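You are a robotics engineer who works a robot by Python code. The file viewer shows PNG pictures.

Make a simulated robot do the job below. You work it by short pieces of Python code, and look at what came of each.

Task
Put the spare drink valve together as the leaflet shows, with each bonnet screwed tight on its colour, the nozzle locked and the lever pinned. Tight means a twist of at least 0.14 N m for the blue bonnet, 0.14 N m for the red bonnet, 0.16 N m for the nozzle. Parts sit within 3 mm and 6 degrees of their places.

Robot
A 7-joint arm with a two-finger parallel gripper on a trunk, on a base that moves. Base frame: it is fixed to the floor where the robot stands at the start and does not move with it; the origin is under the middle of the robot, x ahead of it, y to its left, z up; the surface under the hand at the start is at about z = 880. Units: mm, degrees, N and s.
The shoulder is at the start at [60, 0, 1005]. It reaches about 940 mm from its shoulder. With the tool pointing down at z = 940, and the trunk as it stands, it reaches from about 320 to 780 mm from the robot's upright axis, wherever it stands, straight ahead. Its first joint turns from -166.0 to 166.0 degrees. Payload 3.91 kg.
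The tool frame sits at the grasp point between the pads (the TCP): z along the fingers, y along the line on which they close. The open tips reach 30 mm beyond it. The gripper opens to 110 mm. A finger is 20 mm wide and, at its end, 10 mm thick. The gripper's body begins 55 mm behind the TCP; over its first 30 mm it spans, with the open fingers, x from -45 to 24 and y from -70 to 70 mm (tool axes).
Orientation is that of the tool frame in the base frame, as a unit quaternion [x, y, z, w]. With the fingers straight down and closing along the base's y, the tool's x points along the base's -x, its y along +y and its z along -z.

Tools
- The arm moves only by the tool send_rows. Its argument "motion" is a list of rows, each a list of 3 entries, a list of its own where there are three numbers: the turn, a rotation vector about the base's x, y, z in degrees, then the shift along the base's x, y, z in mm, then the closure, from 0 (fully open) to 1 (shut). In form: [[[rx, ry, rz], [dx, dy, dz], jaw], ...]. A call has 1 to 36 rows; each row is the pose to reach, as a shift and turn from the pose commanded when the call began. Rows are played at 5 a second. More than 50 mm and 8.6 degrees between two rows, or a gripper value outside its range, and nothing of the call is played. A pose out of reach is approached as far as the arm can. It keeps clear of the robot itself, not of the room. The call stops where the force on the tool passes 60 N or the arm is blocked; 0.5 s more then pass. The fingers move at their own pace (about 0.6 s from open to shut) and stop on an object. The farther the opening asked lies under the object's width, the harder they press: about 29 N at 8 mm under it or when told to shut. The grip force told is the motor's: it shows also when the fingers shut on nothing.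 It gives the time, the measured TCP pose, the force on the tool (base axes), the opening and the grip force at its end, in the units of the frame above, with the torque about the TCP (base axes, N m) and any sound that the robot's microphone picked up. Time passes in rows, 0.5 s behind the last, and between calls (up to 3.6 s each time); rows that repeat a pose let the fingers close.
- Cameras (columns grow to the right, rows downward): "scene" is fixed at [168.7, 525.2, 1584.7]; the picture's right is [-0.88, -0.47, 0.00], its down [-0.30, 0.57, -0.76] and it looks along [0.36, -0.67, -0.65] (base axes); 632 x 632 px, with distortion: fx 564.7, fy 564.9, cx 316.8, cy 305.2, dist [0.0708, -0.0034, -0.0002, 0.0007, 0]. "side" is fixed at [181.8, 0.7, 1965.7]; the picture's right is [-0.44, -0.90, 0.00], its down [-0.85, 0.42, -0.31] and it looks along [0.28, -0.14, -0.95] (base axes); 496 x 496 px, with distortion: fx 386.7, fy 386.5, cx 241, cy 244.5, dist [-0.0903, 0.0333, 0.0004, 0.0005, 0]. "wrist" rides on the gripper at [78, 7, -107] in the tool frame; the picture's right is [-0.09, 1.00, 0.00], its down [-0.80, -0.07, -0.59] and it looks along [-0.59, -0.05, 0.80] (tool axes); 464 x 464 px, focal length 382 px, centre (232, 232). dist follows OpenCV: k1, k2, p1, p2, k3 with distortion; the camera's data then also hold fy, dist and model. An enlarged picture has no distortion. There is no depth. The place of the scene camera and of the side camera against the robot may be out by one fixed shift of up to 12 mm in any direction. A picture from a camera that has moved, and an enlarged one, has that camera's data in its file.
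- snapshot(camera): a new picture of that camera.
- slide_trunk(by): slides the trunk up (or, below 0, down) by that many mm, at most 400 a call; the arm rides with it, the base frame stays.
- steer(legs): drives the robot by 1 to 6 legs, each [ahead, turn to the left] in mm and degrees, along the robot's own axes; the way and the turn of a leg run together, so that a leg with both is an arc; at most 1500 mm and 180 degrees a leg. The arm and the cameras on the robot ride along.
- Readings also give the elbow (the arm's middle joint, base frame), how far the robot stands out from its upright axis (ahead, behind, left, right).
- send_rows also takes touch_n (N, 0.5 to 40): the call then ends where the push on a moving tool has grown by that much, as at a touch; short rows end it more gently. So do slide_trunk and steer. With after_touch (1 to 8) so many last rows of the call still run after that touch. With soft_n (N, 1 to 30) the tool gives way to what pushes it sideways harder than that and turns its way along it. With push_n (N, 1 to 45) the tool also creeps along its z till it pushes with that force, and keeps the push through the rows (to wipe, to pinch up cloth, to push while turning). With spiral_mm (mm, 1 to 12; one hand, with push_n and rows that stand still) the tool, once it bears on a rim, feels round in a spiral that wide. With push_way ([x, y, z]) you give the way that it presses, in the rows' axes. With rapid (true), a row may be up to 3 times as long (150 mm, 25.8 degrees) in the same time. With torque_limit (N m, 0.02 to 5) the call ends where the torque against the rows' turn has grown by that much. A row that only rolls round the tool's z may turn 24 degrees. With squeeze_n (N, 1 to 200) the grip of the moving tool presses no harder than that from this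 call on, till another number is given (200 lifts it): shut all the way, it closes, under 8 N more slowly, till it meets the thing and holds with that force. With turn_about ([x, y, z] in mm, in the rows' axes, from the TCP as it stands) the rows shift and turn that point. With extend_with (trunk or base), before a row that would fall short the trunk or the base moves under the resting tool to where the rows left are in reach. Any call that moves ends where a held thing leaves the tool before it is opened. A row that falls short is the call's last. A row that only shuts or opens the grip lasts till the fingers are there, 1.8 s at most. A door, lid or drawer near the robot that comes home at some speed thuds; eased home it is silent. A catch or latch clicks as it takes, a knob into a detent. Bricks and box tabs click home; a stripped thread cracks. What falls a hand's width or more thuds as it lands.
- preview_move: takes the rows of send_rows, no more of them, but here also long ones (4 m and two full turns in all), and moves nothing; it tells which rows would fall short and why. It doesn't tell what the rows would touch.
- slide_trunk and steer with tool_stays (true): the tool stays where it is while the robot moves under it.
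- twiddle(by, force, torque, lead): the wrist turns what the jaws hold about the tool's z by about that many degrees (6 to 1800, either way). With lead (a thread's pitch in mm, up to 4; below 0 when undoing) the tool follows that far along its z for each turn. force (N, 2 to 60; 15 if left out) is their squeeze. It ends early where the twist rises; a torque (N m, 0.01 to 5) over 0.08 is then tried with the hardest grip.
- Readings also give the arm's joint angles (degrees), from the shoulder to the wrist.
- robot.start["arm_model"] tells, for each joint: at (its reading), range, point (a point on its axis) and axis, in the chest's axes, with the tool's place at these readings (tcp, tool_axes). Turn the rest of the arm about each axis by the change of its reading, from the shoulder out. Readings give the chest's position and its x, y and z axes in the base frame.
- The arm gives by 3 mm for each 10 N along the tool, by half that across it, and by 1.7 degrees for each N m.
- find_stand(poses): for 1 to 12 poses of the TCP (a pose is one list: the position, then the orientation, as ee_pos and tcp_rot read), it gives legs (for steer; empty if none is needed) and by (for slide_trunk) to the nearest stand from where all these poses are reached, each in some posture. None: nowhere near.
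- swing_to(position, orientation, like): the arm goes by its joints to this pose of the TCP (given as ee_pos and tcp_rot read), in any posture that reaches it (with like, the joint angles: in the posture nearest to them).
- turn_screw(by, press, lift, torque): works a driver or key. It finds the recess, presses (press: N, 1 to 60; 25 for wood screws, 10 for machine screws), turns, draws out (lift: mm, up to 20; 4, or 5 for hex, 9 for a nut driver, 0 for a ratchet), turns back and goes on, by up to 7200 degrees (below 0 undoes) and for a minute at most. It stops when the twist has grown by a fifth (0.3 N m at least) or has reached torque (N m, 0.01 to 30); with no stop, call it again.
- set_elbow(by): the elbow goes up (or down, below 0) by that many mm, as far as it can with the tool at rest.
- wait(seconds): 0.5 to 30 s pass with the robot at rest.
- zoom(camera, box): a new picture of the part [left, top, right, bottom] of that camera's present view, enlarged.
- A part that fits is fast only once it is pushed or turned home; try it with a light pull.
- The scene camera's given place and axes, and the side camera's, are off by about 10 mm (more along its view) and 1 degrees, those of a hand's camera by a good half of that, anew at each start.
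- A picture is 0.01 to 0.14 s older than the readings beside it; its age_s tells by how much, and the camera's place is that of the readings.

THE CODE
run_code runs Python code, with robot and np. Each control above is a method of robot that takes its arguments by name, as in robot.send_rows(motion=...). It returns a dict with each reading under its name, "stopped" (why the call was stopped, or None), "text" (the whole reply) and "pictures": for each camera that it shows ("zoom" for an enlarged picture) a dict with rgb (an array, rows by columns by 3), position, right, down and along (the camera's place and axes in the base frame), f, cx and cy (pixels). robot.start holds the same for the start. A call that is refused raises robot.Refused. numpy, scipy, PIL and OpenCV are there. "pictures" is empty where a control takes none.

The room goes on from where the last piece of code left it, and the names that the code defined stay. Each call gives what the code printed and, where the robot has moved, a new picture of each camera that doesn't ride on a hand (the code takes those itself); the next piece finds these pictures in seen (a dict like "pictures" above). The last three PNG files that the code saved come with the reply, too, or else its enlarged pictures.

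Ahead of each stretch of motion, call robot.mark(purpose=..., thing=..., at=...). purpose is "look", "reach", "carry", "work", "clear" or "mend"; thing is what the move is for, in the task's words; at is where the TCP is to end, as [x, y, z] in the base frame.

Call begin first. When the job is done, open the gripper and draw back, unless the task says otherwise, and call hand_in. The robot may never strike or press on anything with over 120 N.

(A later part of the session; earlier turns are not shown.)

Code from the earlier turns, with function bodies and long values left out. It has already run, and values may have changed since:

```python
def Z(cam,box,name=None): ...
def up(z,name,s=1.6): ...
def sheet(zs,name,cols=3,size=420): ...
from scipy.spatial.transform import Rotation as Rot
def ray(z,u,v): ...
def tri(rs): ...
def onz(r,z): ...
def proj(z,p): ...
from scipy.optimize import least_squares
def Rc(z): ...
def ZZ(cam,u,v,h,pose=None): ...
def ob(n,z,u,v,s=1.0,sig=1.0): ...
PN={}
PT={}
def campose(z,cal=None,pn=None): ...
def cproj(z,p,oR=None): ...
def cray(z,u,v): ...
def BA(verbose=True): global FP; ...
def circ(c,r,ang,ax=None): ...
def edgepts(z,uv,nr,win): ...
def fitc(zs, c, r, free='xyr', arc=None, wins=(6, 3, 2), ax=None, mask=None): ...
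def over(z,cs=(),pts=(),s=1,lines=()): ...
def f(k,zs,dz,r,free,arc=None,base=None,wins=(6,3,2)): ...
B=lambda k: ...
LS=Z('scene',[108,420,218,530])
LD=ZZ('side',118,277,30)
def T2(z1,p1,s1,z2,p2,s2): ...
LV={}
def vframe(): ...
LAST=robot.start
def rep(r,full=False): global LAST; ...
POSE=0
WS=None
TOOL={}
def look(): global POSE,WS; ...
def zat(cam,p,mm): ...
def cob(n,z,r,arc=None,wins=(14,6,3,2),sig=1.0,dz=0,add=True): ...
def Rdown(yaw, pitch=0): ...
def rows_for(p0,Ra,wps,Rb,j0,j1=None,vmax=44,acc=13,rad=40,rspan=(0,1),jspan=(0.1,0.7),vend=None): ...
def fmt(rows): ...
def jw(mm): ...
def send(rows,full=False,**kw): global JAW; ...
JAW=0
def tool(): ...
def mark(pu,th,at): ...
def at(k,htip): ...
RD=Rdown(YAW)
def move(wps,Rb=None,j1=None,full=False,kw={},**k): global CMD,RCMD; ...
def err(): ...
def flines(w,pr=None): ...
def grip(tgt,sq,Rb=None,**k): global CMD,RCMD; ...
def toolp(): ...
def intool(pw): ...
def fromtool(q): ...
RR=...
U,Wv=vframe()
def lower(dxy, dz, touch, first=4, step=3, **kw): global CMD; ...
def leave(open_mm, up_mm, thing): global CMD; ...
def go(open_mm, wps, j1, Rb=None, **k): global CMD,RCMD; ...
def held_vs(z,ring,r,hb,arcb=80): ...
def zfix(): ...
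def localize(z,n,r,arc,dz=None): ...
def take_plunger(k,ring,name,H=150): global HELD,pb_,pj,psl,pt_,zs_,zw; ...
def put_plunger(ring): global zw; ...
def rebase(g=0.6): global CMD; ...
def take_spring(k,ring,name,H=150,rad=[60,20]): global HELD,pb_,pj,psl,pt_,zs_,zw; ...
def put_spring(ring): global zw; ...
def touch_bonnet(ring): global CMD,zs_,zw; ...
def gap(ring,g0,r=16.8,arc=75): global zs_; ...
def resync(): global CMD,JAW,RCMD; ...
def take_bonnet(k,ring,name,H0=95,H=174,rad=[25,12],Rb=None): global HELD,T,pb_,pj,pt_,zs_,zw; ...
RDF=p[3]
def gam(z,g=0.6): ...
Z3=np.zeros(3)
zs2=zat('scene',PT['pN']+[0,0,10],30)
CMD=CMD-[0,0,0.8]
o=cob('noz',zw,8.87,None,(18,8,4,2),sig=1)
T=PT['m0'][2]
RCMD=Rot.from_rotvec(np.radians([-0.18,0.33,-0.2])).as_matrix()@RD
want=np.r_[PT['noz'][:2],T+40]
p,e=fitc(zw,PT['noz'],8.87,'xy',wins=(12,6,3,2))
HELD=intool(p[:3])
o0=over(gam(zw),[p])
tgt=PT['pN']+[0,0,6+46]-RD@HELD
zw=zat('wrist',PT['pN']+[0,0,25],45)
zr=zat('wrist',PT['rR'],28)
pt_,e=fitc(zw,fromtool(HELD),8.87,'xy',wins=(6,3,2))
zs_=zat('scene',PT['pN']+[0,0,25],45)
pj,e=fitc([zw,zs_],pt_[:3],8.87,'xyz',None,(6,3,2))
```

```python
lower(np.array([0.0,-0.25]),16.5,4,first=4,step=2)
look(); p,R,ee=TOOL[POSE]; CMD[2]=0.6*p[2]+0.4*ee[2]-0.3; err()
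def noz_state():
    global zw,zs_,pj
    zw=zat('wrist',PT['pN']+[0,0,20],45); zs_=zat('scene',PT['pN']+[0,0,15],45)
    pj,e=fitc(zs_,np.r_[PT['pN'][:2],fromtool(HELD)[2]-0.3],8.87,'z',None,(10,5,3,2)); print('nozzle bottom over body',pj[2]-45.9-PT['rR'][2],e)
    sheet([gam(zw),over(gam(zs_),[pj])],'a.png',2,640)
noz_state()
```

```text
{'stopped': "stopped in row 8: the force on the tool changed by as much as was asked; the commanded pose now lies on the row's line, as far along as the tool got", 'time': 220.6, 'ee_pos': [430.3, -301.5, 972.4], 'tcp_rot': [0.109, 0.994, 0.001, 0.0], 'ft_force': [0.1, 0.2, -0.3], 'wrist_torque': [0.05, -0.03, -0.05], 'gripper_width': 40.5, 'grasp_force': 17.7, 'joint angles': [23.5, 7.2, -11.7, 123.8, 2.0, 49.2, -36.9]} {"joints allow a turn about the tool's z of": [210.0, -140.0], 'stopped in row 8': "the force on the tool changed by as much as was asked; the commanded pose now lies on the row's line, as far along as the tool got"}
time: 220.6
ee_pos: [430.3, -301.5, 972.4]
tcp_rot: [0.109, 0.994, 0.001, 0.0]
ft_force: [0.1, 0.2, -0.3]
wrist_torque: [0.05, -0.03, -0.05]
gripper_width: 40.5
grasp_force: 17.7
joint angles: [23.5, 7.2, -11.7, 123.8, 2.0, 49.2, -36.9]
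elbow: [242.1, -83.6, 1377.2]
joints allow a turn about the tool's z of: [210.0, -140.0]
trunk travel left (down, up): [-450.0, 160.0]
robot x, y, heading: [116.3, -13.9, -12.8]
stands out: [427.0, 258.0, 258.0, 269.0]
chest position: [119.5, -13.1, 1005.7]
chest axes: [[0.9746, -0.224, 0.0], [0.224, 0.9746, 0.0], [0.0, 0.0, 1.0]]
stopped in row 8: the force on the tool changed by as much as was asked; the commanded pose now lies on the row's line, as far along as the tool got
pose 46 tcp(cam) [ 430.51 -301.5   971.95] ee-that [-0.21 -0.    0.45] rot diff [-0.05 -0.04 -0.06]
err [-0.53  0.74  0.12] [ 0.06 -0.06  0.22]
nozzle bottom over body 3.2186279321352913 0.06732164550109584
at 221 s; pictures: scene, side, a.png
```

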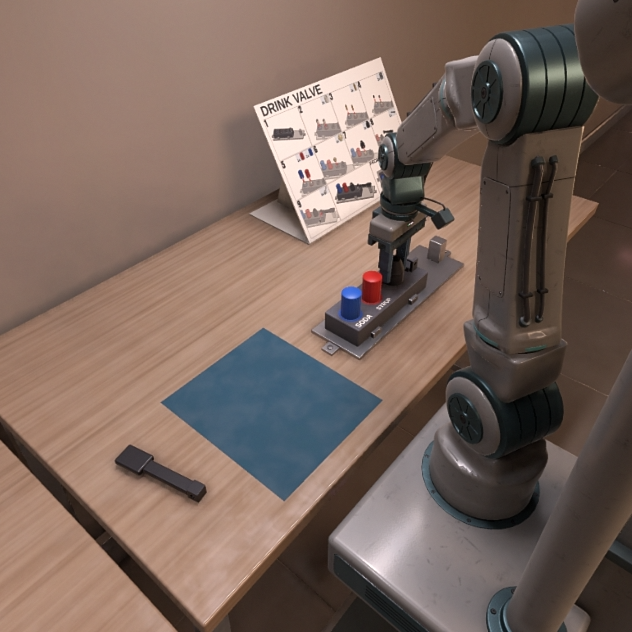

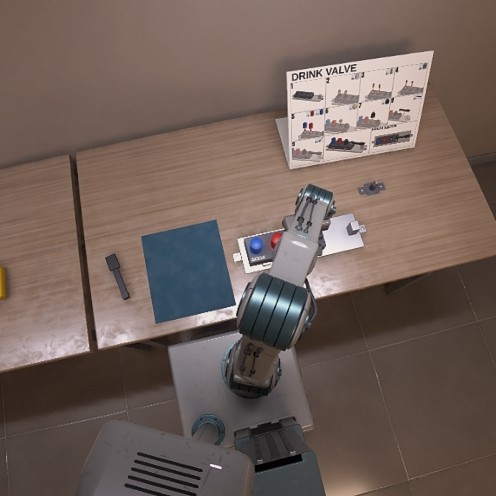

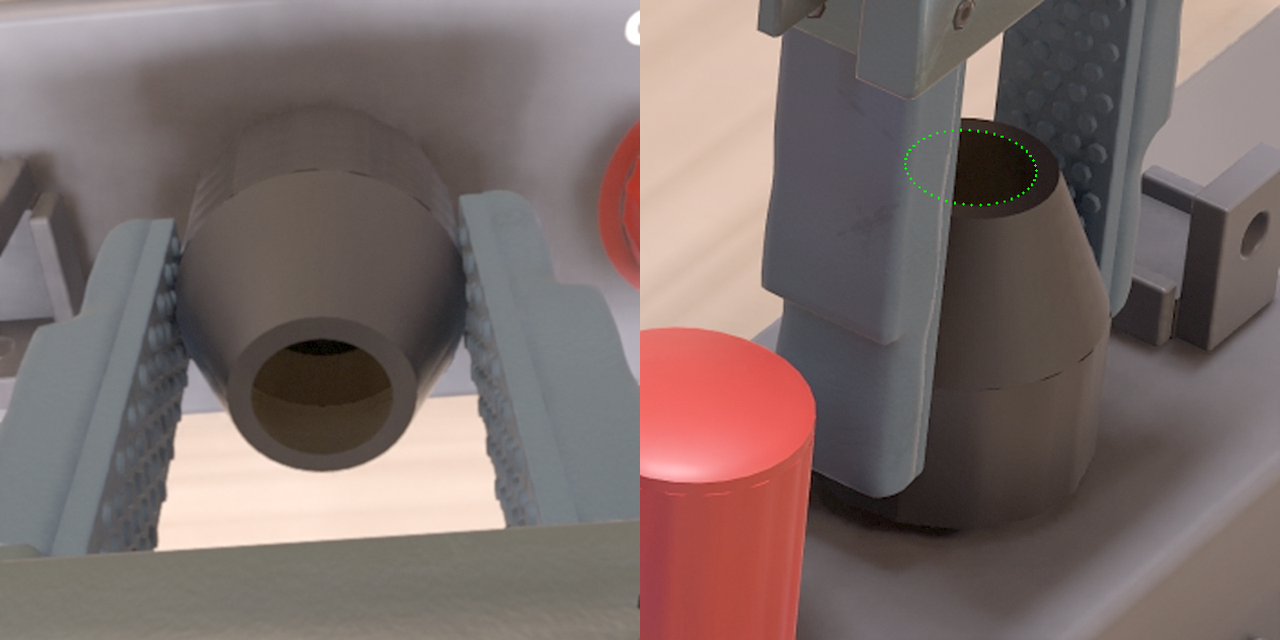

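```python
mark('work','nozzle',CMD-[0,0,3])
rep(robot.twiddle(by=600,force=15,torque=0.22,lead=4),True)
look(); err(); noz_state()
```

```text
time: 230.7
ee_pos: [430.6, -301.6, 969.3]
tcp_rot: [0.906, 0.423, 0.0, 0.001]
ft_force: [0.3, 0.2, 0.2]
mean force: [-0.29, -0.21, 0.4]
wrist_torque: [-0.02, -0.02, -0.02]
gripper_width: 62.5
grasp_force: 0.1
joint angles: [12.9, 8.0, -23.1, 124.1, 4.2, 48.6, 78.3]
elbow: [248.2, -78.2, 1376.3]
trunk travel left (down, up): [-450.0, 160.0]
robot x, y, heading: [116.3, -13.9, -12.8]
stands out: [433.0, 258.0, 258.0, 270.0]
chest position: [119.6, -13.1, 1005.7]
chest axes: [[0.9746, -0.224, 0.0], [0.224, 0.9746, 0.0], [0.0, 0.0, 1.0]]
fingers rolled: 152.0
strokes: 3
stopped: the twist at the wrist rose to the torque asked for
pose 47 tcp(cam) [ 429.8  -302.38  968.61] ee-that [0.8  0.78 0.69] rot diff [-0.04 -0.08  0.  ]
err [-1.24 -0.14 -3.22] [   0.04   -0.23 -117.14]
nozzle bottom over body 0.2341393762503685 0.005840552021821458
at 231 s; pictures: scene, side, a.png
```

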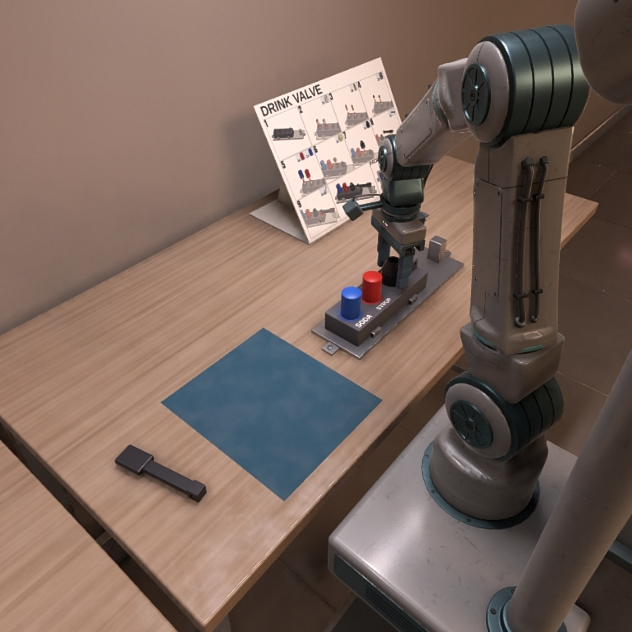

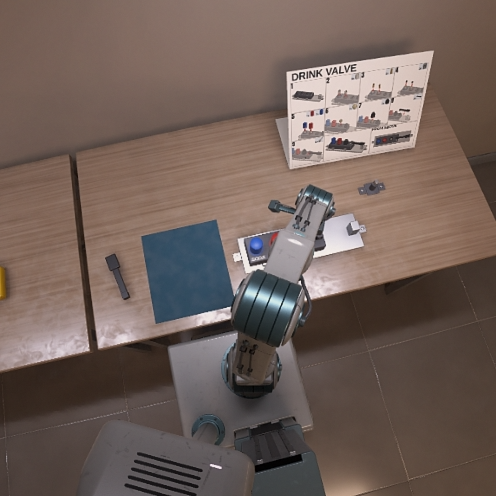

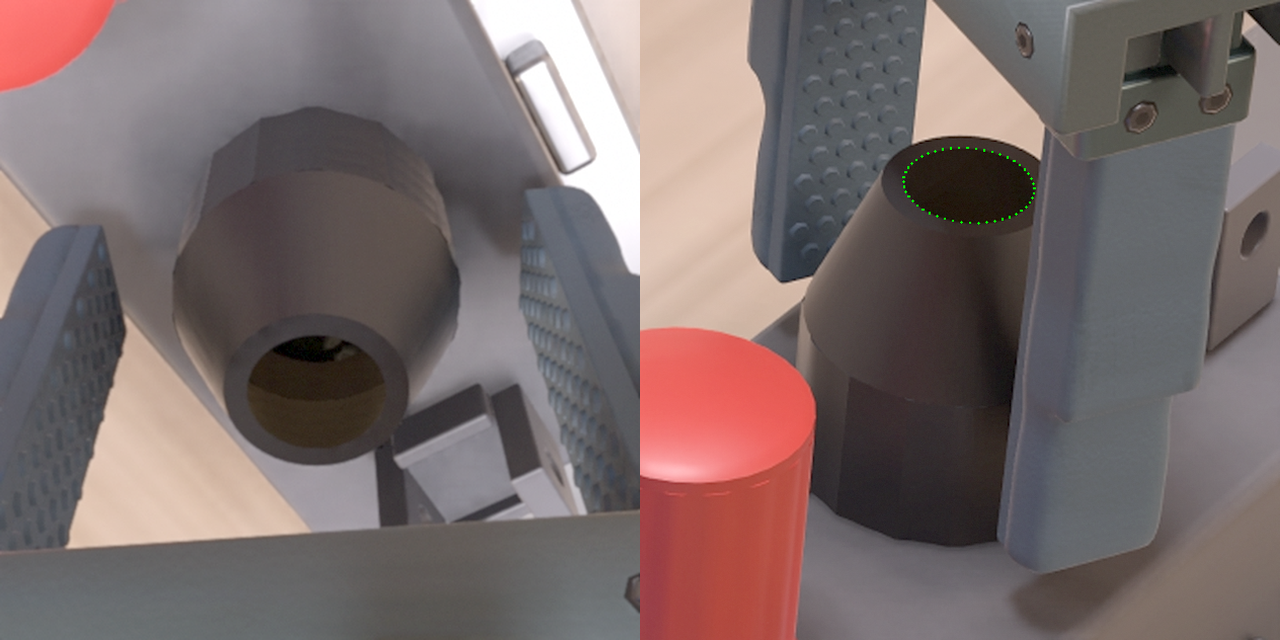

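```python
resync()
for n,a,b in [('bFL',(719,645),(545,760)),('bFR',(792,551),(639,716)),('bNR',(890,600),(675,805)),('bNL',(817,696),(580,848))]:
    LV[n],e=T2(LS,a,1.6,LD,b,2)
bc=np.mean(list(LV.values()),0); print(bc,bc[2]-T)
def fitl(zs,segs,pose,free,wins=(8,4,2)):
    # pose: x,y,z,yaw,pitch ; segs: per image list of (a,b) in object frame
    p=np.array(pose,float); idx=['xyzwp'.index(k) for k in free]
    def W(q,X): return q[:3]+X@Rot.from_euler('ZY',q[3:5],degrees=True).as_matrix().T
    for win in wins:
        D=[]
        for z,sg in zip(zs,segs):
            X=np.concatenate([np.array(a)+np.linspace(.1,.9,16)[:,None]*(np.array(b,float)-a) for a,b in sg]); Tg=np.concatenate([np.tile(np.array(b,float)-a,(16,1)) for a,b in sg])
            uv=cproj(z,W(p,X)); tg=cproj(z,W(p,X+.01*Tg))-uv; nr=np.stack([tg[:,1],-tg[:,0]],1); nr/=np.linalg.norm(nr,axis=1)[:,None]
            e,w=edgepts(z,uv,nr,win); w=np.minimum(w/(0.5*np.median(w[w>0])+1e-6),1); D.append((z,X,e,nr,w,campose(z)))
        def res(x):
            q=p.copy(); q[idx]=x
            return np.concatenate([w*np.sum((cproj(z,W(q,X),oR)-e)*nr,1) for z,X,e,nr,w,oR in D])
        s=least_squares(res,p[idx],loss='cauchy',f_scale=1.0); p[idx]=s.x
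    return p,np.mean(np.abs(s.fun))
def wl(p,sg):
    R=Rot.from_euler('ZY',p[3:5],degrees=True).as_matrix(); return [(p[:3]+R@np.array(a,float),p[:3]+R@np.array(b,float)) for a,b in sg]
h=8.8
TOP=[((-h,-h,0),(h,-h,0)),((h,-h,0),(h,h,0)),((h,h,0),(-h,h,0)),((-h,h,0),(-h,-h,0))]
for u,v in [(410,392),(550,752),(513,358),(653,716),(288,186),(455,118)]: print(onz(cray(LD,u/2,v/2),T+(12 if u in(410,550,288) else 5.5))-bc)
LP,e=fitl([LS,LD],[TOP,TOP],[*bc,0,0],'xyzw',(4,2)); print(LP,e)
pad=np.mean([T2(LS,(279,472),1.6,LD,(373,379),2)[0],T2(LS,(399,337),1.6,LD,(518,314),2)[0]],0); ly=np.degrees(np.arctan2(pad[1]-LP[1],pad[0]-LP[0])); print(ly)
RL=Rdown(ly); GL=np.r_[LP[:2]+42*np.array([np.cos(np.radians(ly)),np.sin(np.radians(ly))]),T+33]
wps=[np.r_[CMD[:2],T+170],GL+[0,0,85],GL+[0,0,22]]
r=robot.preview_move(motion=fmt(rows_for(CMD,RCMD,wps,RL,JAW,rad=[22,40],rspan=(0.08,0.97),vmax=30))); print(r['text'],len(rows_for(CMD,RCMD,wps,RL,JAW,rad=[22,40],rspan=(0.08,0.97),vmax=30)))
assert 'every row' in r['text']
mark('reach','lever',GL)
go(62.5,wps,32,RL,rad=[22,40],rspan=(0.08,0.97),jspan=(0.2,0.7),vmax=30)
look(); err()
zw=zat('wrist',LP[:3]+[15,0,0],40)
sheet([over(gam(zw),lines=wl(LP,TOP),s=1.5),WS],'a.png',2,696)
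```

```text
[505.97 205.78 897.29] 17.761335877557258
[82.73  8.28 -5.76]
[11.14  8.6  -5.76]
[ 82.97  -9.11 -12.26]
[ 11.2   -8.58 -12.26]
[128.2   14.86  -5.76]
[129.73 -15.32 -12.26]
[505.97 206.01 897.76  -0.09   0.  ] 0.18169033977383256
-0.3773131312445335
every row is in reach 29
{'stopped': None, 'time': 236.9, 'ee_pos': [548.0, 205.5, 933.0], 'tcp_rot': [0.004, 1.0, 0.0, 0.001], 'ft_force': [0.3, 0.2, 0.5], 'wrist_torque': [0.02, 0.01, 0.0], 'gripper_width': 32.2, 'grasp_force': 0.2, 'joint angles': [-31.5, 19.3, 16.1, 114.8, -7.3, 46.7, 39.2]} {"joints allow a turn about the tool's z of": [200.0, -260.0]}
pose 48 tcp(cam) [548.25 206.36 934.33] ee-that [-0.25 -0.86 -1.33] rot diff [ 0.04 -0.21  0.07]
err [ 0.28  0.62 -0.19] [ 0.04 -0.32 -0.01]
at 237 s; pictures: scene, side, a.png
```

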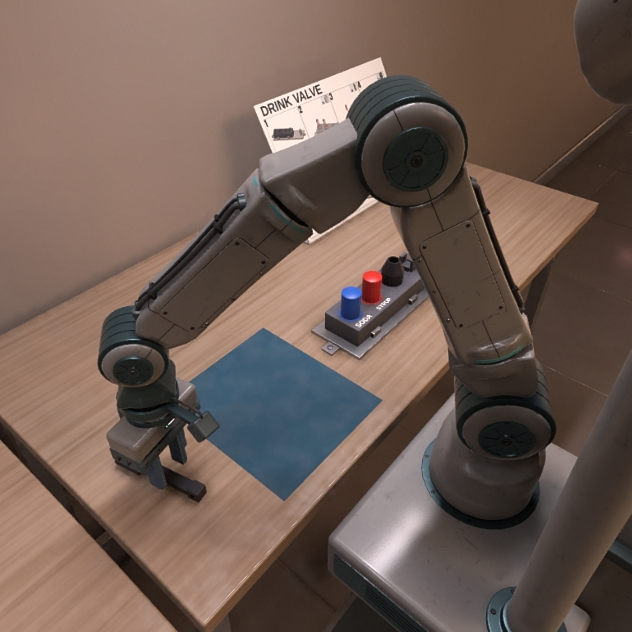

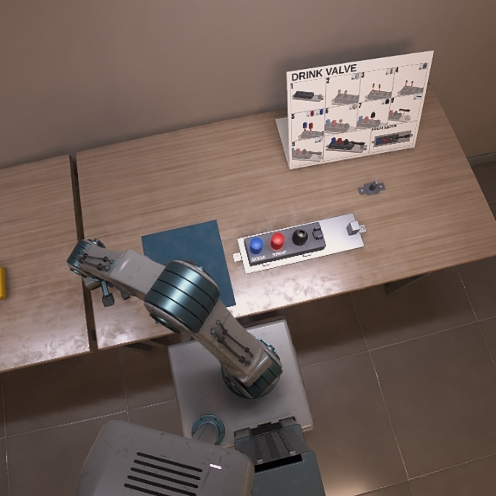

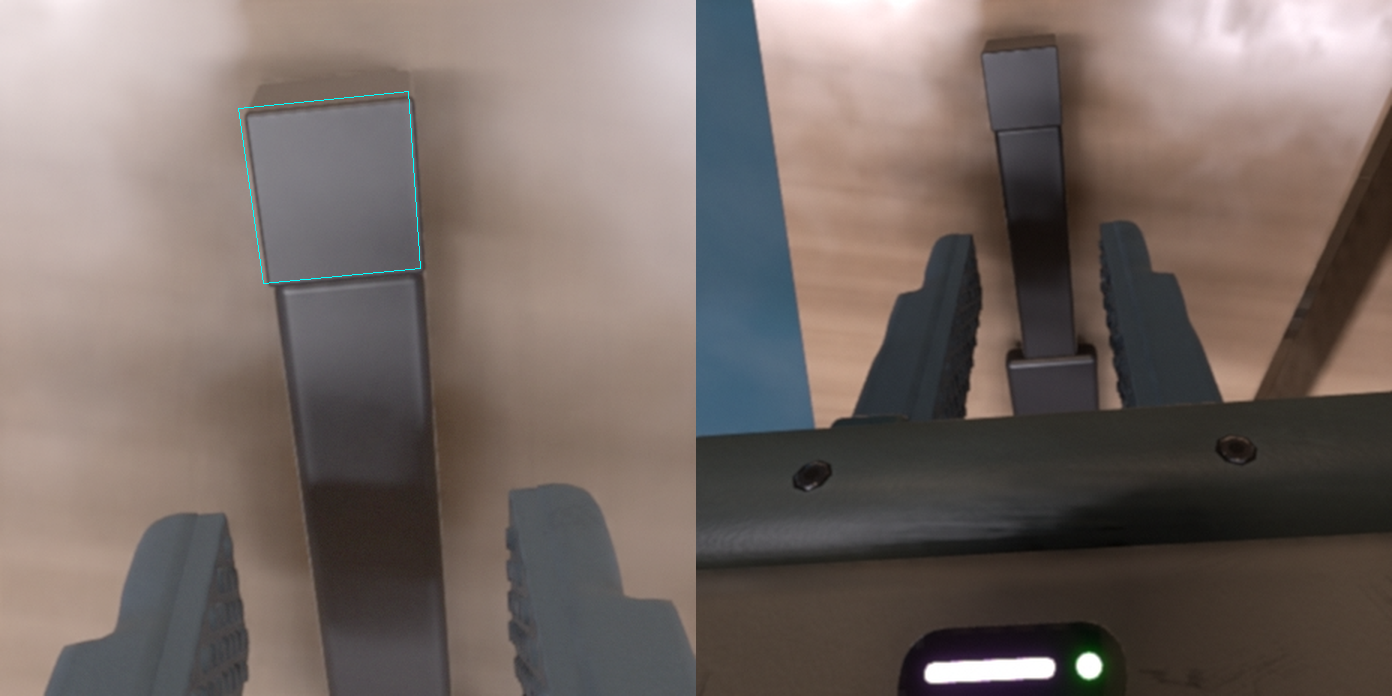

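```python
h=8.9
TOP=[((-h,-h,0),(h,-h,0)),((h,-h,0),(h,h,0)),((h,h,0),(-h,h,0)),((-h,h,0),(-h,-h,0))]
STEM=[((10,s*8.2,-6),(60,s*8.2,-6)) for s in(1,-1)]
PN[POSE]=np.r_[0,0,zfix(),0,0,0]
L1,e=fitl([zw],[TOP+STEM],[*LP[:3],ly,0],'xyw'); print(L1,e)
rebase(0.6); RCMD=Rot.from_rotvec(np.radians([0.03,-0.25,0])).as_matrix()@RL
RL=Rdown(L1[3]); want=np.r_[L1[:2]+42*np.array([np.cos(np.radians(L1[3])),np.sin(np.radians(L1[3]))]),T+33.3]
grip(CMD+want-toolp()[0],25,RL)
look(); err(); PN[POSE]=np.r_[want-tool()[0],0,0,0]; PN[POSE][2]=0.5*(PN[POSE][2]+zfix())
zw=zat('wrist',L1[:3]+[15,0,0],40); STEM2=[((10,s*8.2,-6),(30,s*8.2,-6)) for s in(1,-1)]
L2,e=fitl([zw],[TOP+STEM2],L1,'xyw',(12,6,3,2)); HELD=intool(L2[:3]); print(L2,HELD,e); o0=over(gam(zw),lines=wl(L2,TOP+STEM2),s=1.5); up(o0,'a.png',1)
assert 12<LAST['gripper_width']<19
U,Wv=vframe(); VY=np.degrees(np.arctan2(U[1],U[0])); RV=Rdown(VY)
KC=np.mean([PT[k] for k in PT if k[0]=='k'],0); print(VY,KC,KC[2]-T,(PT['cN']-KC)@U,(PT['cF']-KC)@U,PT['cN'][2]-T)
tgt=KC+[0,0,5+18]-RV@HELD
mark('carry','lever',tgt-[0,0,23])
move([np.r_[CMD[:2],T+135],np.r_[tgt[:2],T+155],tgt],RV,rad=[60,20],acc=9,vmax=36,rspan=(0.08,0.93))
look(); err()
zw=zat('wrist',KC+[0,0,10],30)
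sheet([o0,over(gam(zw),pts=[PT[k] for k in PT if k[0]=='k'],lines=wl(np.r_[fromtool(HELD),VY,0],TOP),s=1.5)],'a.png',2,696)
zs_=zat('scene',KC+[0,0,5],35); zd_=zat('side',KC+[0,0,5],35)
sheet([gam(zs_),gam(zd_),WS],'b.png',3,500)
```

```text
[506.26 206.13 897.76  -0.31   0.  ] 0.5984903392469537
{'stopped': None, 'time': 238.9, 'ee_pos': [547.8, 206.9, 914.5], 'tcp_rot': [0.002, 1.0, -0.002, -0.001], 'ft_force': [1.4, -0.2, 0.0], 'wrist_torque': [0.01, -0.03, -0.02], 'gripper_width': 16.7, 'grasp_force': 24.6, 'joint angles': [-31.9, 21.4, 15.6, 115.7, -8.2, 44.1, 39.7]} {"joints allow a turn about the tool's z of": [200.0, -260.0]}
pose 49 tcp(cam) [547.75 206.44 913.2 ] ee-that [0.05 0.46 1.3 ] rot diff [ 0.08  0.05 -0.12]
err [-0.35  0.94  0.4 ] [-0.15  0.17 -0.05]
[506.61 206.02 897.76   0.77   0.  ] [41.6  -0.1  15.57] 0.4700507788887381
-102.77571785270119 [ 418.87 -354.46  951.92] 72.39947533708948 0.04568008947067493 0.018391400714722686 63.59475864356216
{'stopped': None, 'time': 244.7, 'ee_pos': [410.8, -395.0, 990.9], 'tcp_rot': [0.78, 0.625, -0.001, -0.003], 'ft_force': [0.7, 0.1, -0.9], 'wrist_torque': [-0.01, 0.02, 0.03], 'gripper_width': 16.7, 'grasp_force': 24.7, 'joint angles': [22.5, 15.2, -26.0, 110.9, 7.9, 55.9, 37.5]} {"joints allow a turn about the tool's z of": [190.0, -220.0]}
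pose 50 tcp(cam) [ 410.27 -395.17  990.22] ee-that [0.53 0.17 0.68] rot diff [-0.01 -0.17  0.04]
err [ 0.5  -0.12 -0.27] [0.18 0.13 0.23]
at 245 s; pictures: scene, side, a.png, b.png
```

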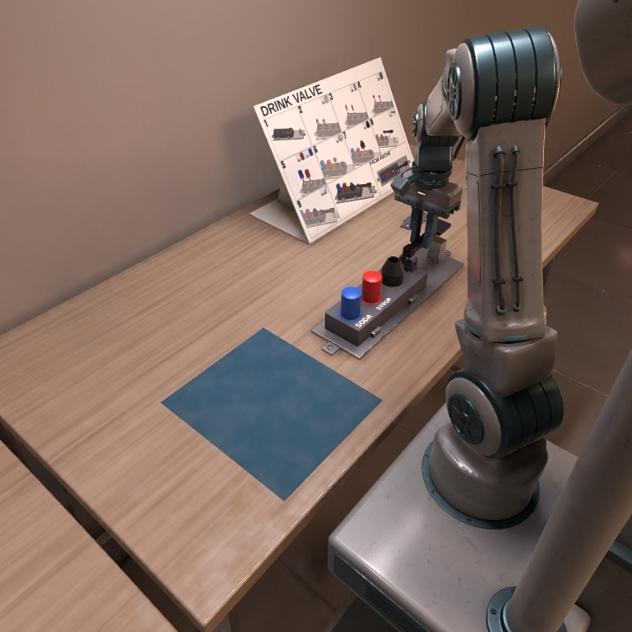

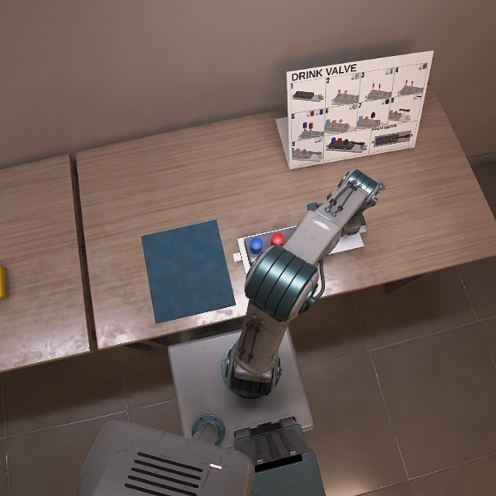

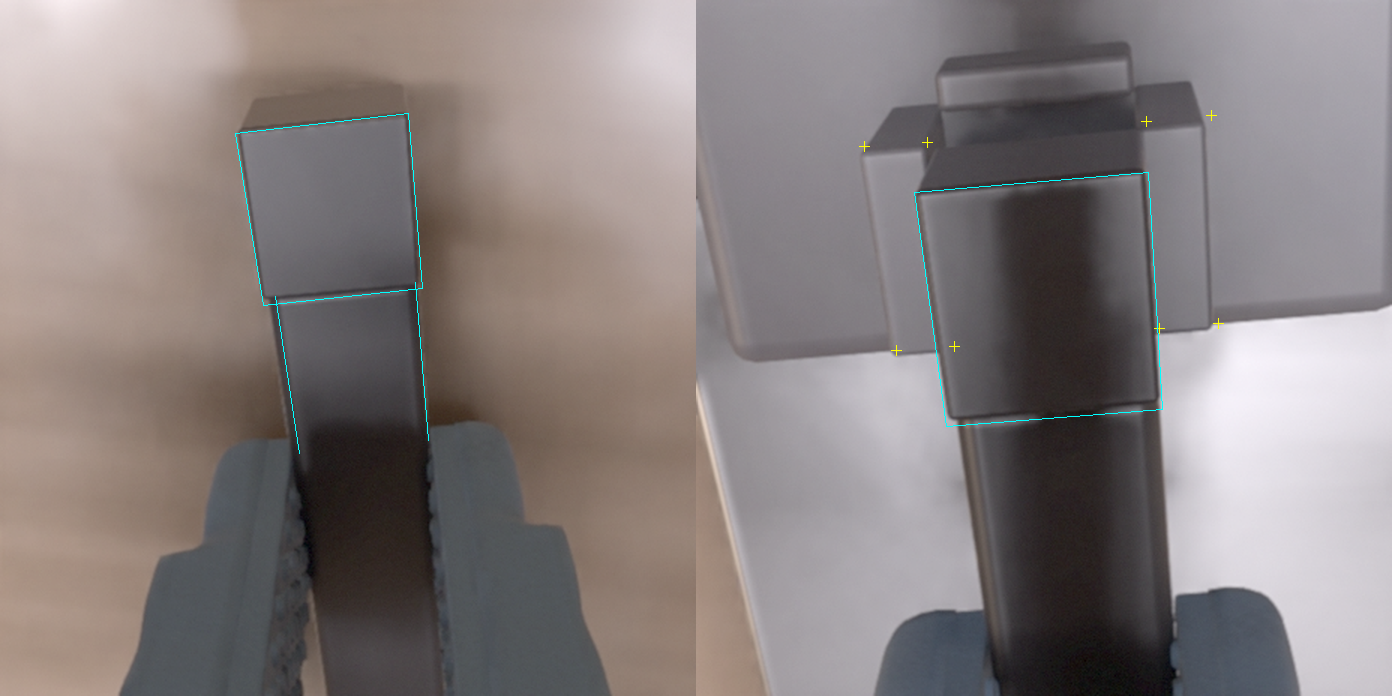

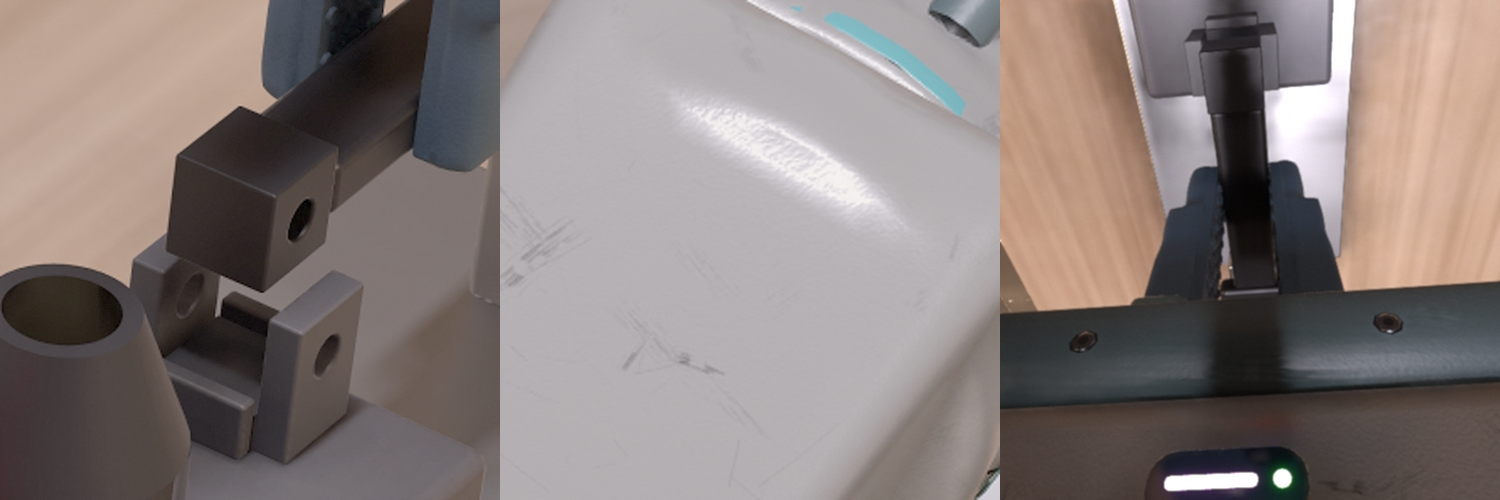

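```python
def loc_pts(z,lst,s,dz=None):
    PN[POSE]=np.r_[0,0,zfix() if dz is None else dz,0,0,0]
    d=np.array([PT[n]-onz(cray(z,u/s,v/s),PT[n][2]) for n,u,v in lst]); PN[POSE][:2]=d.mean(0)[:2]; print('loc',PN[POSE][:3],d.std(0))
loc_pts(zw,[('kN1',166,153),('kN4',227,149),('kF1',444,128),('kF4',509,123),('kN2',195,355),('kF3',517,329)],1.5)
zt=fromtool(HELD)[2]
cs=np.array([onz(cray(zw,u/1.5,v/1.5),zt) for u,v in [(221,192),(451,172),(464,403),(252,420)]]); uv=lambda d:np.array([d@U,d@Wv,d[2]])
print('wrist',uv(cs.mean(0)-KC),[uv(c-cs.mean(0)) for c in cs])
s=500/632
cs2=np.array([T2(zw,a,1.5,zs_,b,s)[0] for a,b in [((221,192),(276,196)),((451,172),(176,154)),((464,403),(243,105)),((252,420),(338,146))]]); print('both',uv(cs2.mean(0)-KC))
h=8.75; TOP=[((-h,-h,0),(h,-h,0)),((h,-h,0),(h,h,0)),((h,h,0),(-h,h,0)),((-h,h,0),(-h,-h,0))]
BOT=[((-h,-h,-18),(-h,h,-18)),((-h,-h,-18),(h,-h,-18)),((-h,h,0),(-h,h,-18))]
L3,e=fitl([zw,zs_],[TOP,TOP+BOT],[*cs2.mean(0),VY,0],'xyzw',(4,2)); print(uv(L3[:3]-KC),L3[3]-VY,e)
zp=zat('wrist',fromtool(HELD)+75*U-[0,0,6],40)
sheet([over(gam(zs_),lines=wl(L3,TOP+BOT),pts=[PT[k] for k in PT if k[0]=='k']),over(gam(zp),lines=wl(np.r_[L3[:3],VY,0],[((10,s*8.6,-6),(84,s*8.6,-6)) for s in(1,-1)]),s=1.4)],'a.png',2,640)
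```

```text
loc [0.65 0.4  0.41] [0.08 0.04 0.  ]
wrist [-0.84  0.88 23.24] [array([-8.66, -8.7 ,  0.  ]), array([-8.65,  8.74,  0.  ]), array([8.65, 8.73, 0.  ]), array([ 8.65, -8.77,  0.  ])]
both [-0.55  0.78 22.24]
[-0.47  0.78 22.29] 0.1842825221464892 0.41770296220772585
at 245 s; pictures: a.png
```

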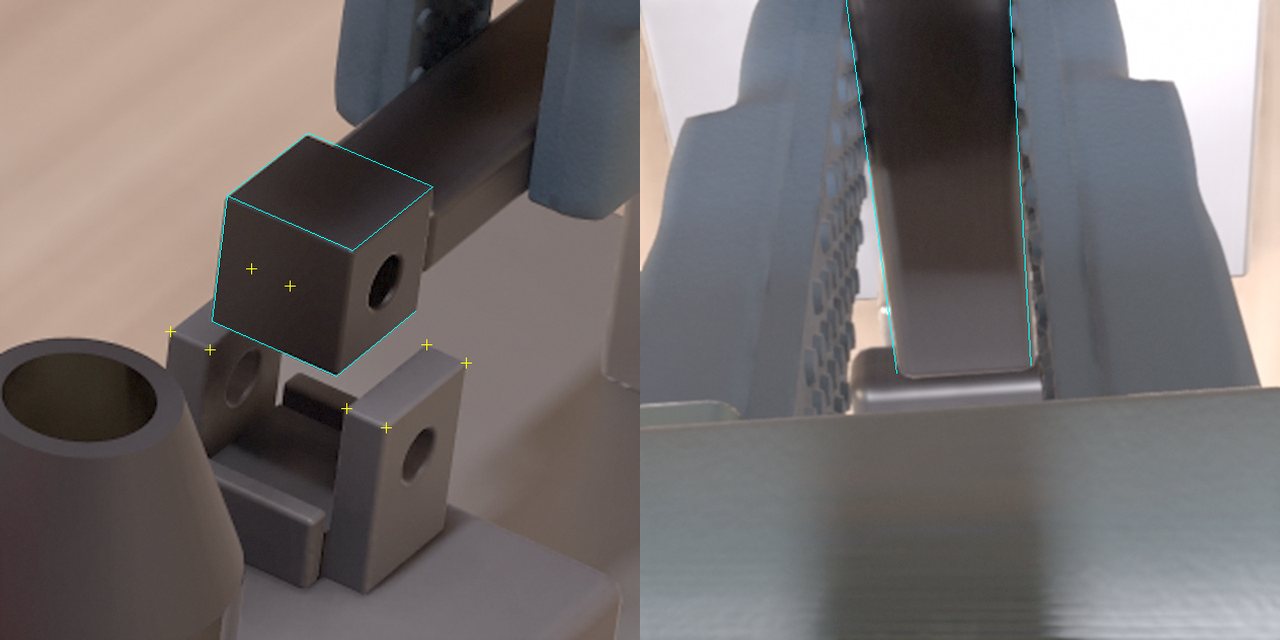

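```python
d=0.55*U-0.75*Wv
lower(d[:2],23.2,4,first=3.5,step=3)
look(); p,R,ee=TOOL[POSE]
if LAST['stopped']: CMD[2]=0.6*p[2]+0.4*ee[2]-0.3
err()
zw=zat('wrist',KC,24); zs_=zat('scene',KC-[0,0,8],24); z3=zat('scene',KC+60*U-[0,0,8],70)
print(uv(fromtool(HELD)-KC))
sheet([gam(zw),gam(zs_)],'a.png',2,696); up(gam(z3),'b.png',1.2)
```

```text
{'stopped': None, 'time': 247.0, 'ee_pos': [410.6, -395.0, 968.5], 'tcp_rot': [0.78, 0.625, 0.0, -0.002], 'ft_force': [0.0, -1.4, 1.7], 'wrist_torque': [0.04, -0.04, -0.02], 'gripper_width': 16.7, 'grasp_force': 24.0, 'joint angles': [23.1, 17.0, -25.6, 112.7, 9.1, 52.6, 36.3]} {"joints allow a turn about the tool's z of": [190.0, -220.0]}
pose 51 tcp(cam) [ 407.85 -396.47  968.2 ] ee-that [2.75 1.47 0.3 ] rot diff [ 0.   -0.07  0.02]
err [-1.07 -1.05  0.91] [0.18 0.07 0.2 ]
[ 1.76 -1.74  0.82]
at 247 s; pictures: scene, side, a.png, b.png
```

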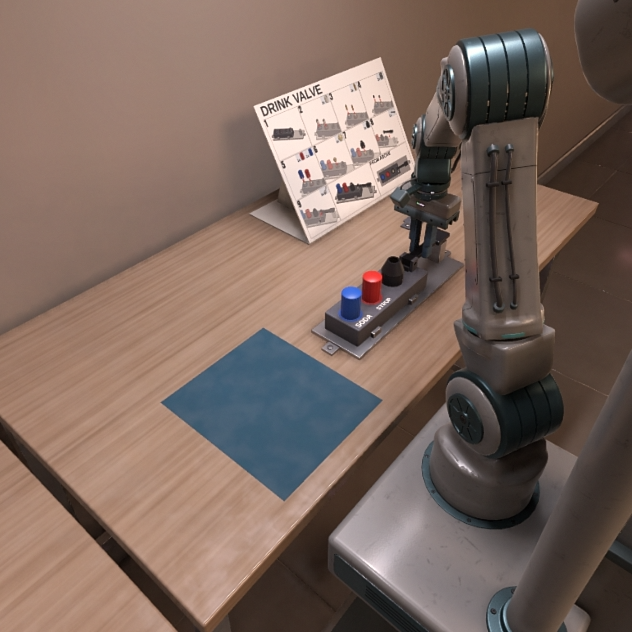

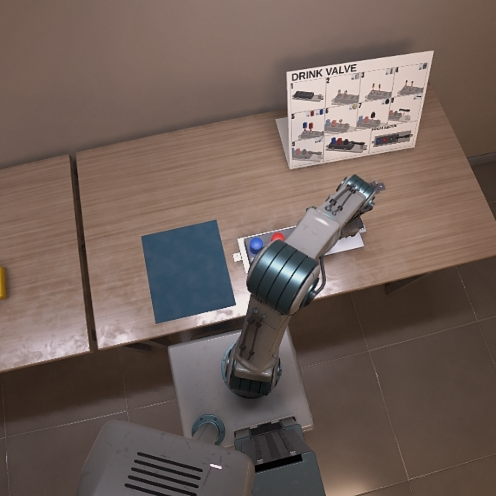

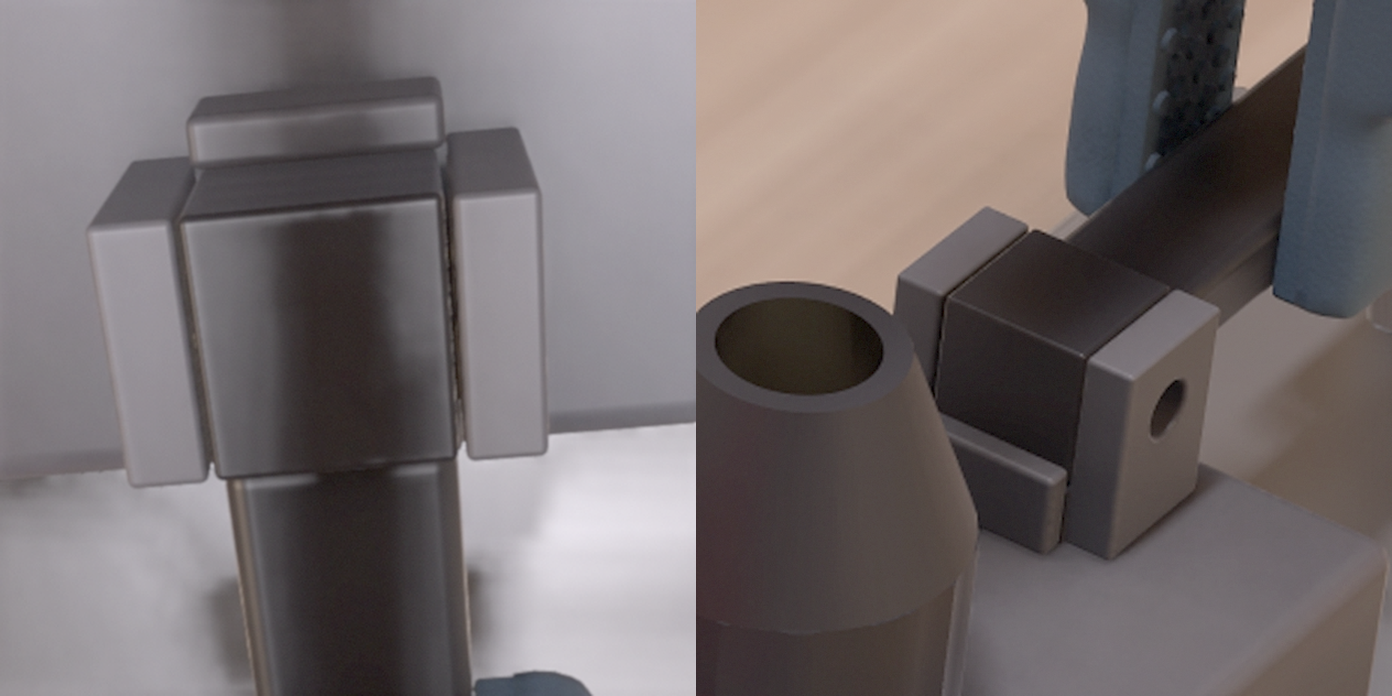

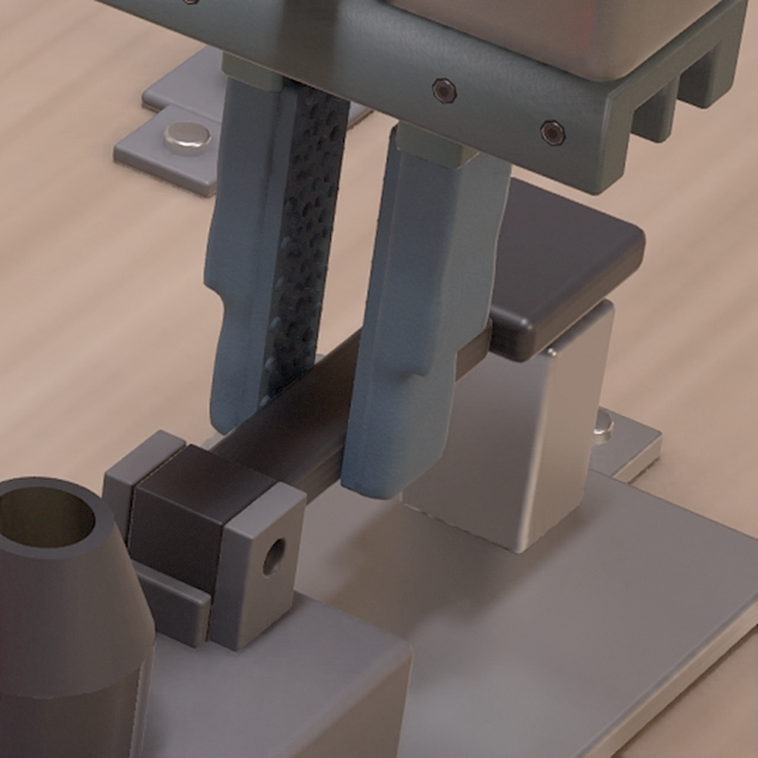

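```python
loc_pts(zw,[('kN1',88,229),('kF4',542,191),('kN2',129,488),('kF3',548,454)],1.5); rebase(0.5)
RCMD=Rot.from_rotvec(np.radians([0.18,0.12,0.2])).as_matrix()@RV
RP=Rdown(VY,45); RI=Rdown(VY-90,-45)
PD=np.array([1,0,1])/np.sqrt(2); print(RP@PD,RI@PD,Wv)
# head top centre in tool frame: 12.8 mm back from the pad's lower corner along the pin, 1 mm to the side of it
HT=np.array([10,0,30.])-12.8*PD+1.0*np.array([1,0,-1])/np.sqrt(2); print(HT)
GP=PT['pin']-RP@HT
wps=[CMD+[0,0,50],GP+[0,0,70],GP+[0,0,24]]
rw=rows_for(CMD,RCMD,wps,RP,jw(30),rad=[25,30],rspan=(0.15,0.95),vmax=30)
GI=PT['cN']-60*Wv-RI@HT
ext=[(np.degrees(Rot.from_matrix(R_@RCMD.T).as_rotvec()),p_-CMD,0.8) for R_,p_ in [(RP,GP),(RP,GP+[0,0,60]),(RI,GI),(RI,GI+50*Wv)]]
r=robot.preview_move(motion=fmt(rw+ext)); print(len(rw),r['text'])
assert 'every row' in r['text']
leave(30,0,'lever')
mark('reach','pin',GP)
go(30,wps,28,RP,rad=[25,30],rspan=(0.15,0.95),vmax=30)
look(); err()
zw=zat('wrist',PT['pin']-[0,0,8],25); o=cob('pin',zw,5.46,None,(14,8,4,2),add=False)
sheet([o,WS,gam(zat('scene',KC+50*U-[0,0,8],75)),gam(zat('side',KC+50*U-[0,0,8],85))],'a.png',2,600)
```

```text
loc [ 2.02  1.39 -0.06] [0.12 0.12 0.  ]
[-0. -0. -1.] [ 0.98 -0.22  0.  ] [ 0.98 -0.22  0.  ]
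[ 1.66  0.   20.24]
13 every row is in reach
{'stopped': None, 'time': 247.6, 'ee_pos': [410.4, -395.1, 968.3], 'tcp_rot': [0.78, 0.625, 0.0, -0.002], 'ft_force': [1.2, 0.2, 1.0], 'wrist_torque': [-0.07, -0.02, 0.01], 'gripper_width': 30.2, 'grasp_force': 0.1, 'joint angles': [23.1, 17.1, -25.5, 112.7, 9.2, 52.4, 36.3]} {'mean force': [-0.19, 0.03, 0.76], "joints allow a turn about the tool's z of": [190.0, -220.0]}
{'stopped': None, 'time': 250.7, 'ee_pos': [489.2, -584.6, 970.5], 'tcp_rot': [0.723, 0.575, -0.298, 0.24], 'ft_force': [-0.6, -0.5, 0.6], 'wrist_torque': [0.02, 0.01, 0.0], 'gripper_width': 30.2, 'grasp_force': 0.1, 'joint angles': [6.4, 41.5, -45.7, 94.7, -15.2, 24.7, 66.0]} {"joints allow a turn about the tool's z of": [160.0, -270.0]}
pose 52 tcp(cam) [ 488.82 -583.9   970.59] ee-that [ 0.38 -0.7  -0.09] rot diff [0.05 0.07 0.09]
err [-0.97 -0.11 -0.17] [-0.   -0.18 -0.04]
pin shift [-1.29 -0.18] e 0.21
at 251 s; pictures: scene, side, a.png
```

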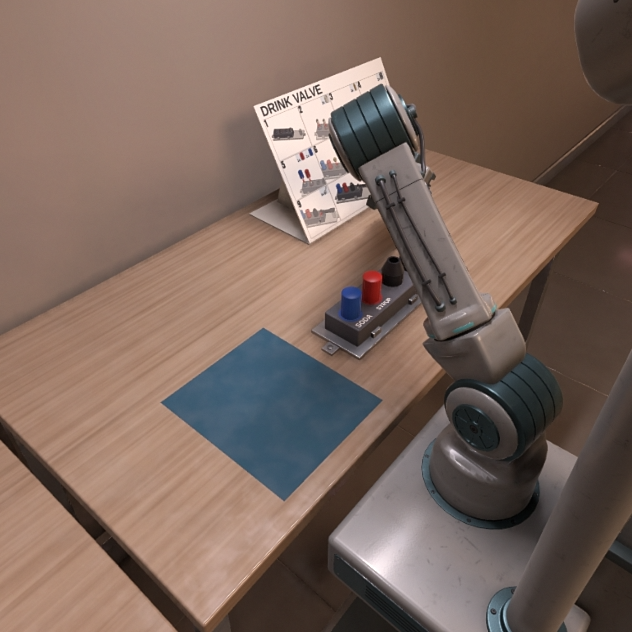

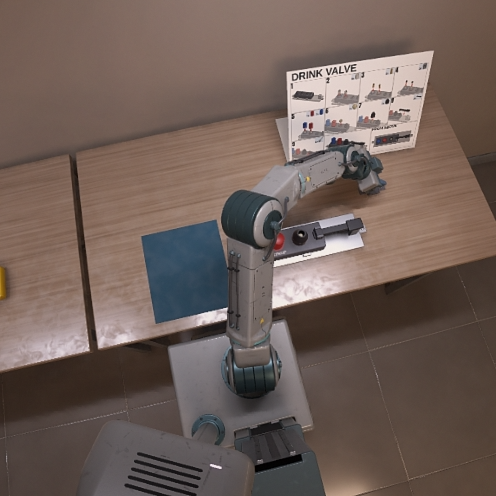

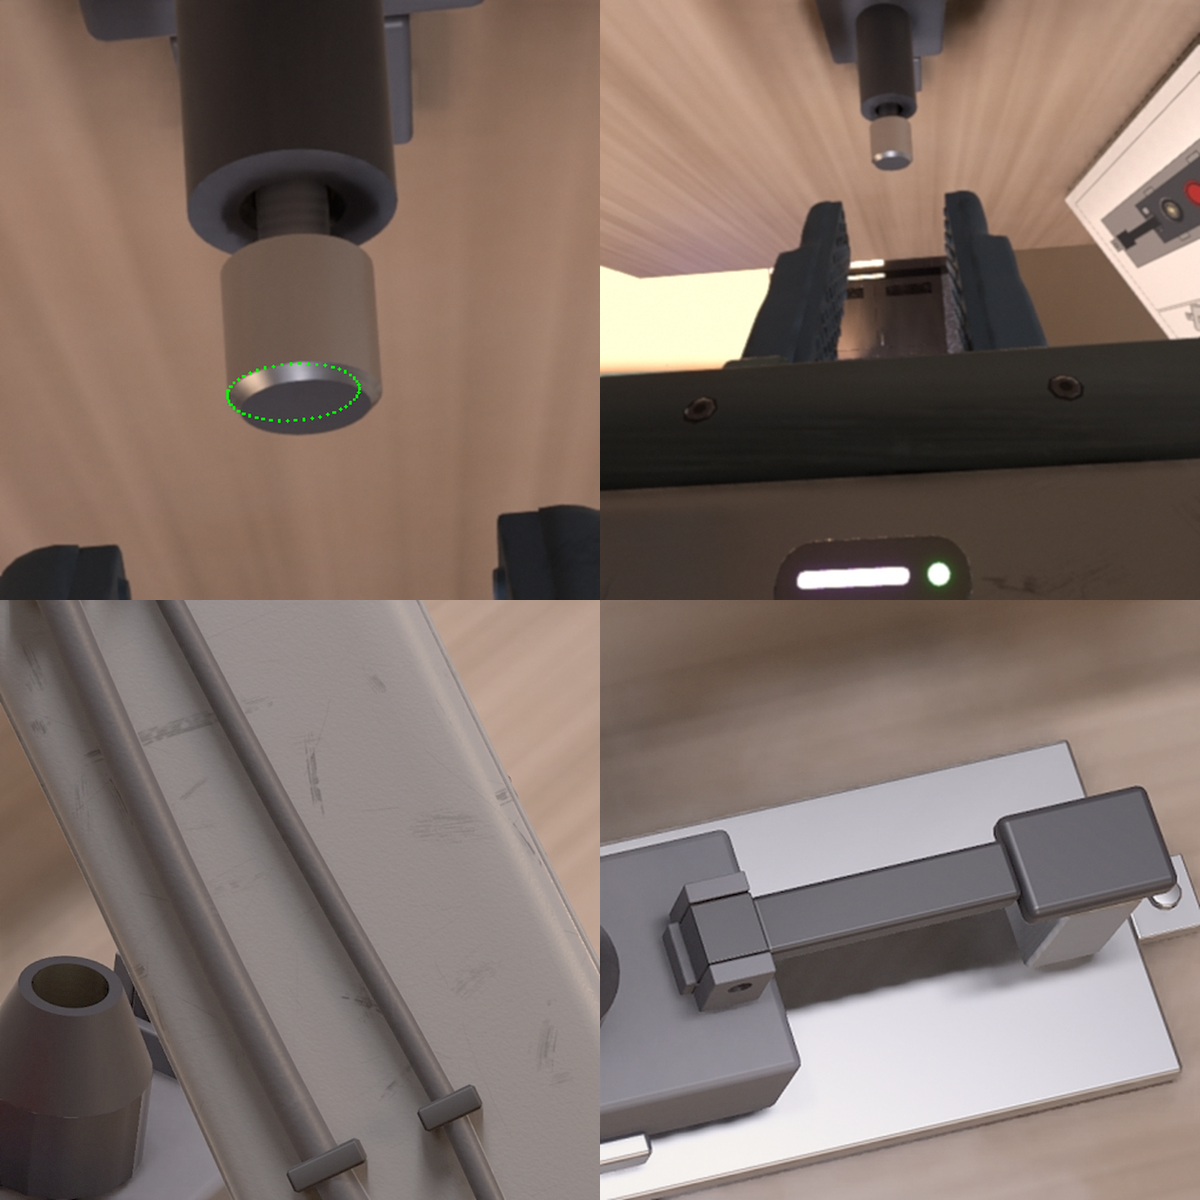

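```python
def onpl(r,p0,n): o,d=r; return o+d*((p0-o)@n)/(d@n)
p,R,ee=TOOL[POSE]; PN[POSE]=np.r_[0.25*(ee-p)+0.3*(CMD-p),0,0,0]
q=onpl(cray(zw,305*464/600,407*464/600),PT['pin'],U); print(uv(q-PT['pin']))
pf,e=fitc(zw,q,5.46,'xyz',None,(3,2)); print(uv(pf[:3]-PT['pin']),e)
want=q-RP@HT
grip(CMD+want-toolp()[0],200)
look(); err()
zw=zat('wrist',fromtool(HT+8*PD),25)
def pinc(ht,pd,items):
    p,R=toolp(); a=R@pd; e1=np.cross(a,R[:,1]); e1/=np.linalg.norm(e1); e2=np.cross(a,e1)
    return [(*(p+R@(ht+s*pd)),r,(e1,e2)) for s,r in items]
sheet([over(gam(zw),pinc(HT,PD,[(0,5.46),(14,6.5)]),s=1.5),gam(zat('side',PT['pin'],30))],'a.png',2,640)
```

```text
[-0.    0.05  1.48]
[ 2.87 -0.01  0.32] 0.07124000132580441
{'stopped': None, 'time': 252.3, 'ee_pos': [490.8, -584.9, 948.4], 'tcp_rot': [0.723, 0.575, -0.298, 0.239], 'ft_force': [-0.2, 0.1, 0.5], 'wrist_torque': [0.04, -0.02, 0.01], 'gripper_width': 11.7, 'grasp_force': 28.6, 'joint angles': [6.2, 43.8, -45.8, 95.5, -14.7, 22.4, 67.3]} {"joints allow a turn about the tool's z of": [160.0, -280.0]}
pose 53 tcp(cam) [ 489.31 -582.69  949.01] ee-that [ 1.49 -2.21 -0.61] rot diff [-0.12 -0.12  0.05]
err [-1.11  0.86  0.63] [-0.09 -0.3  -0.11]
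at 252 s; pictures: scene, side, a.png
```

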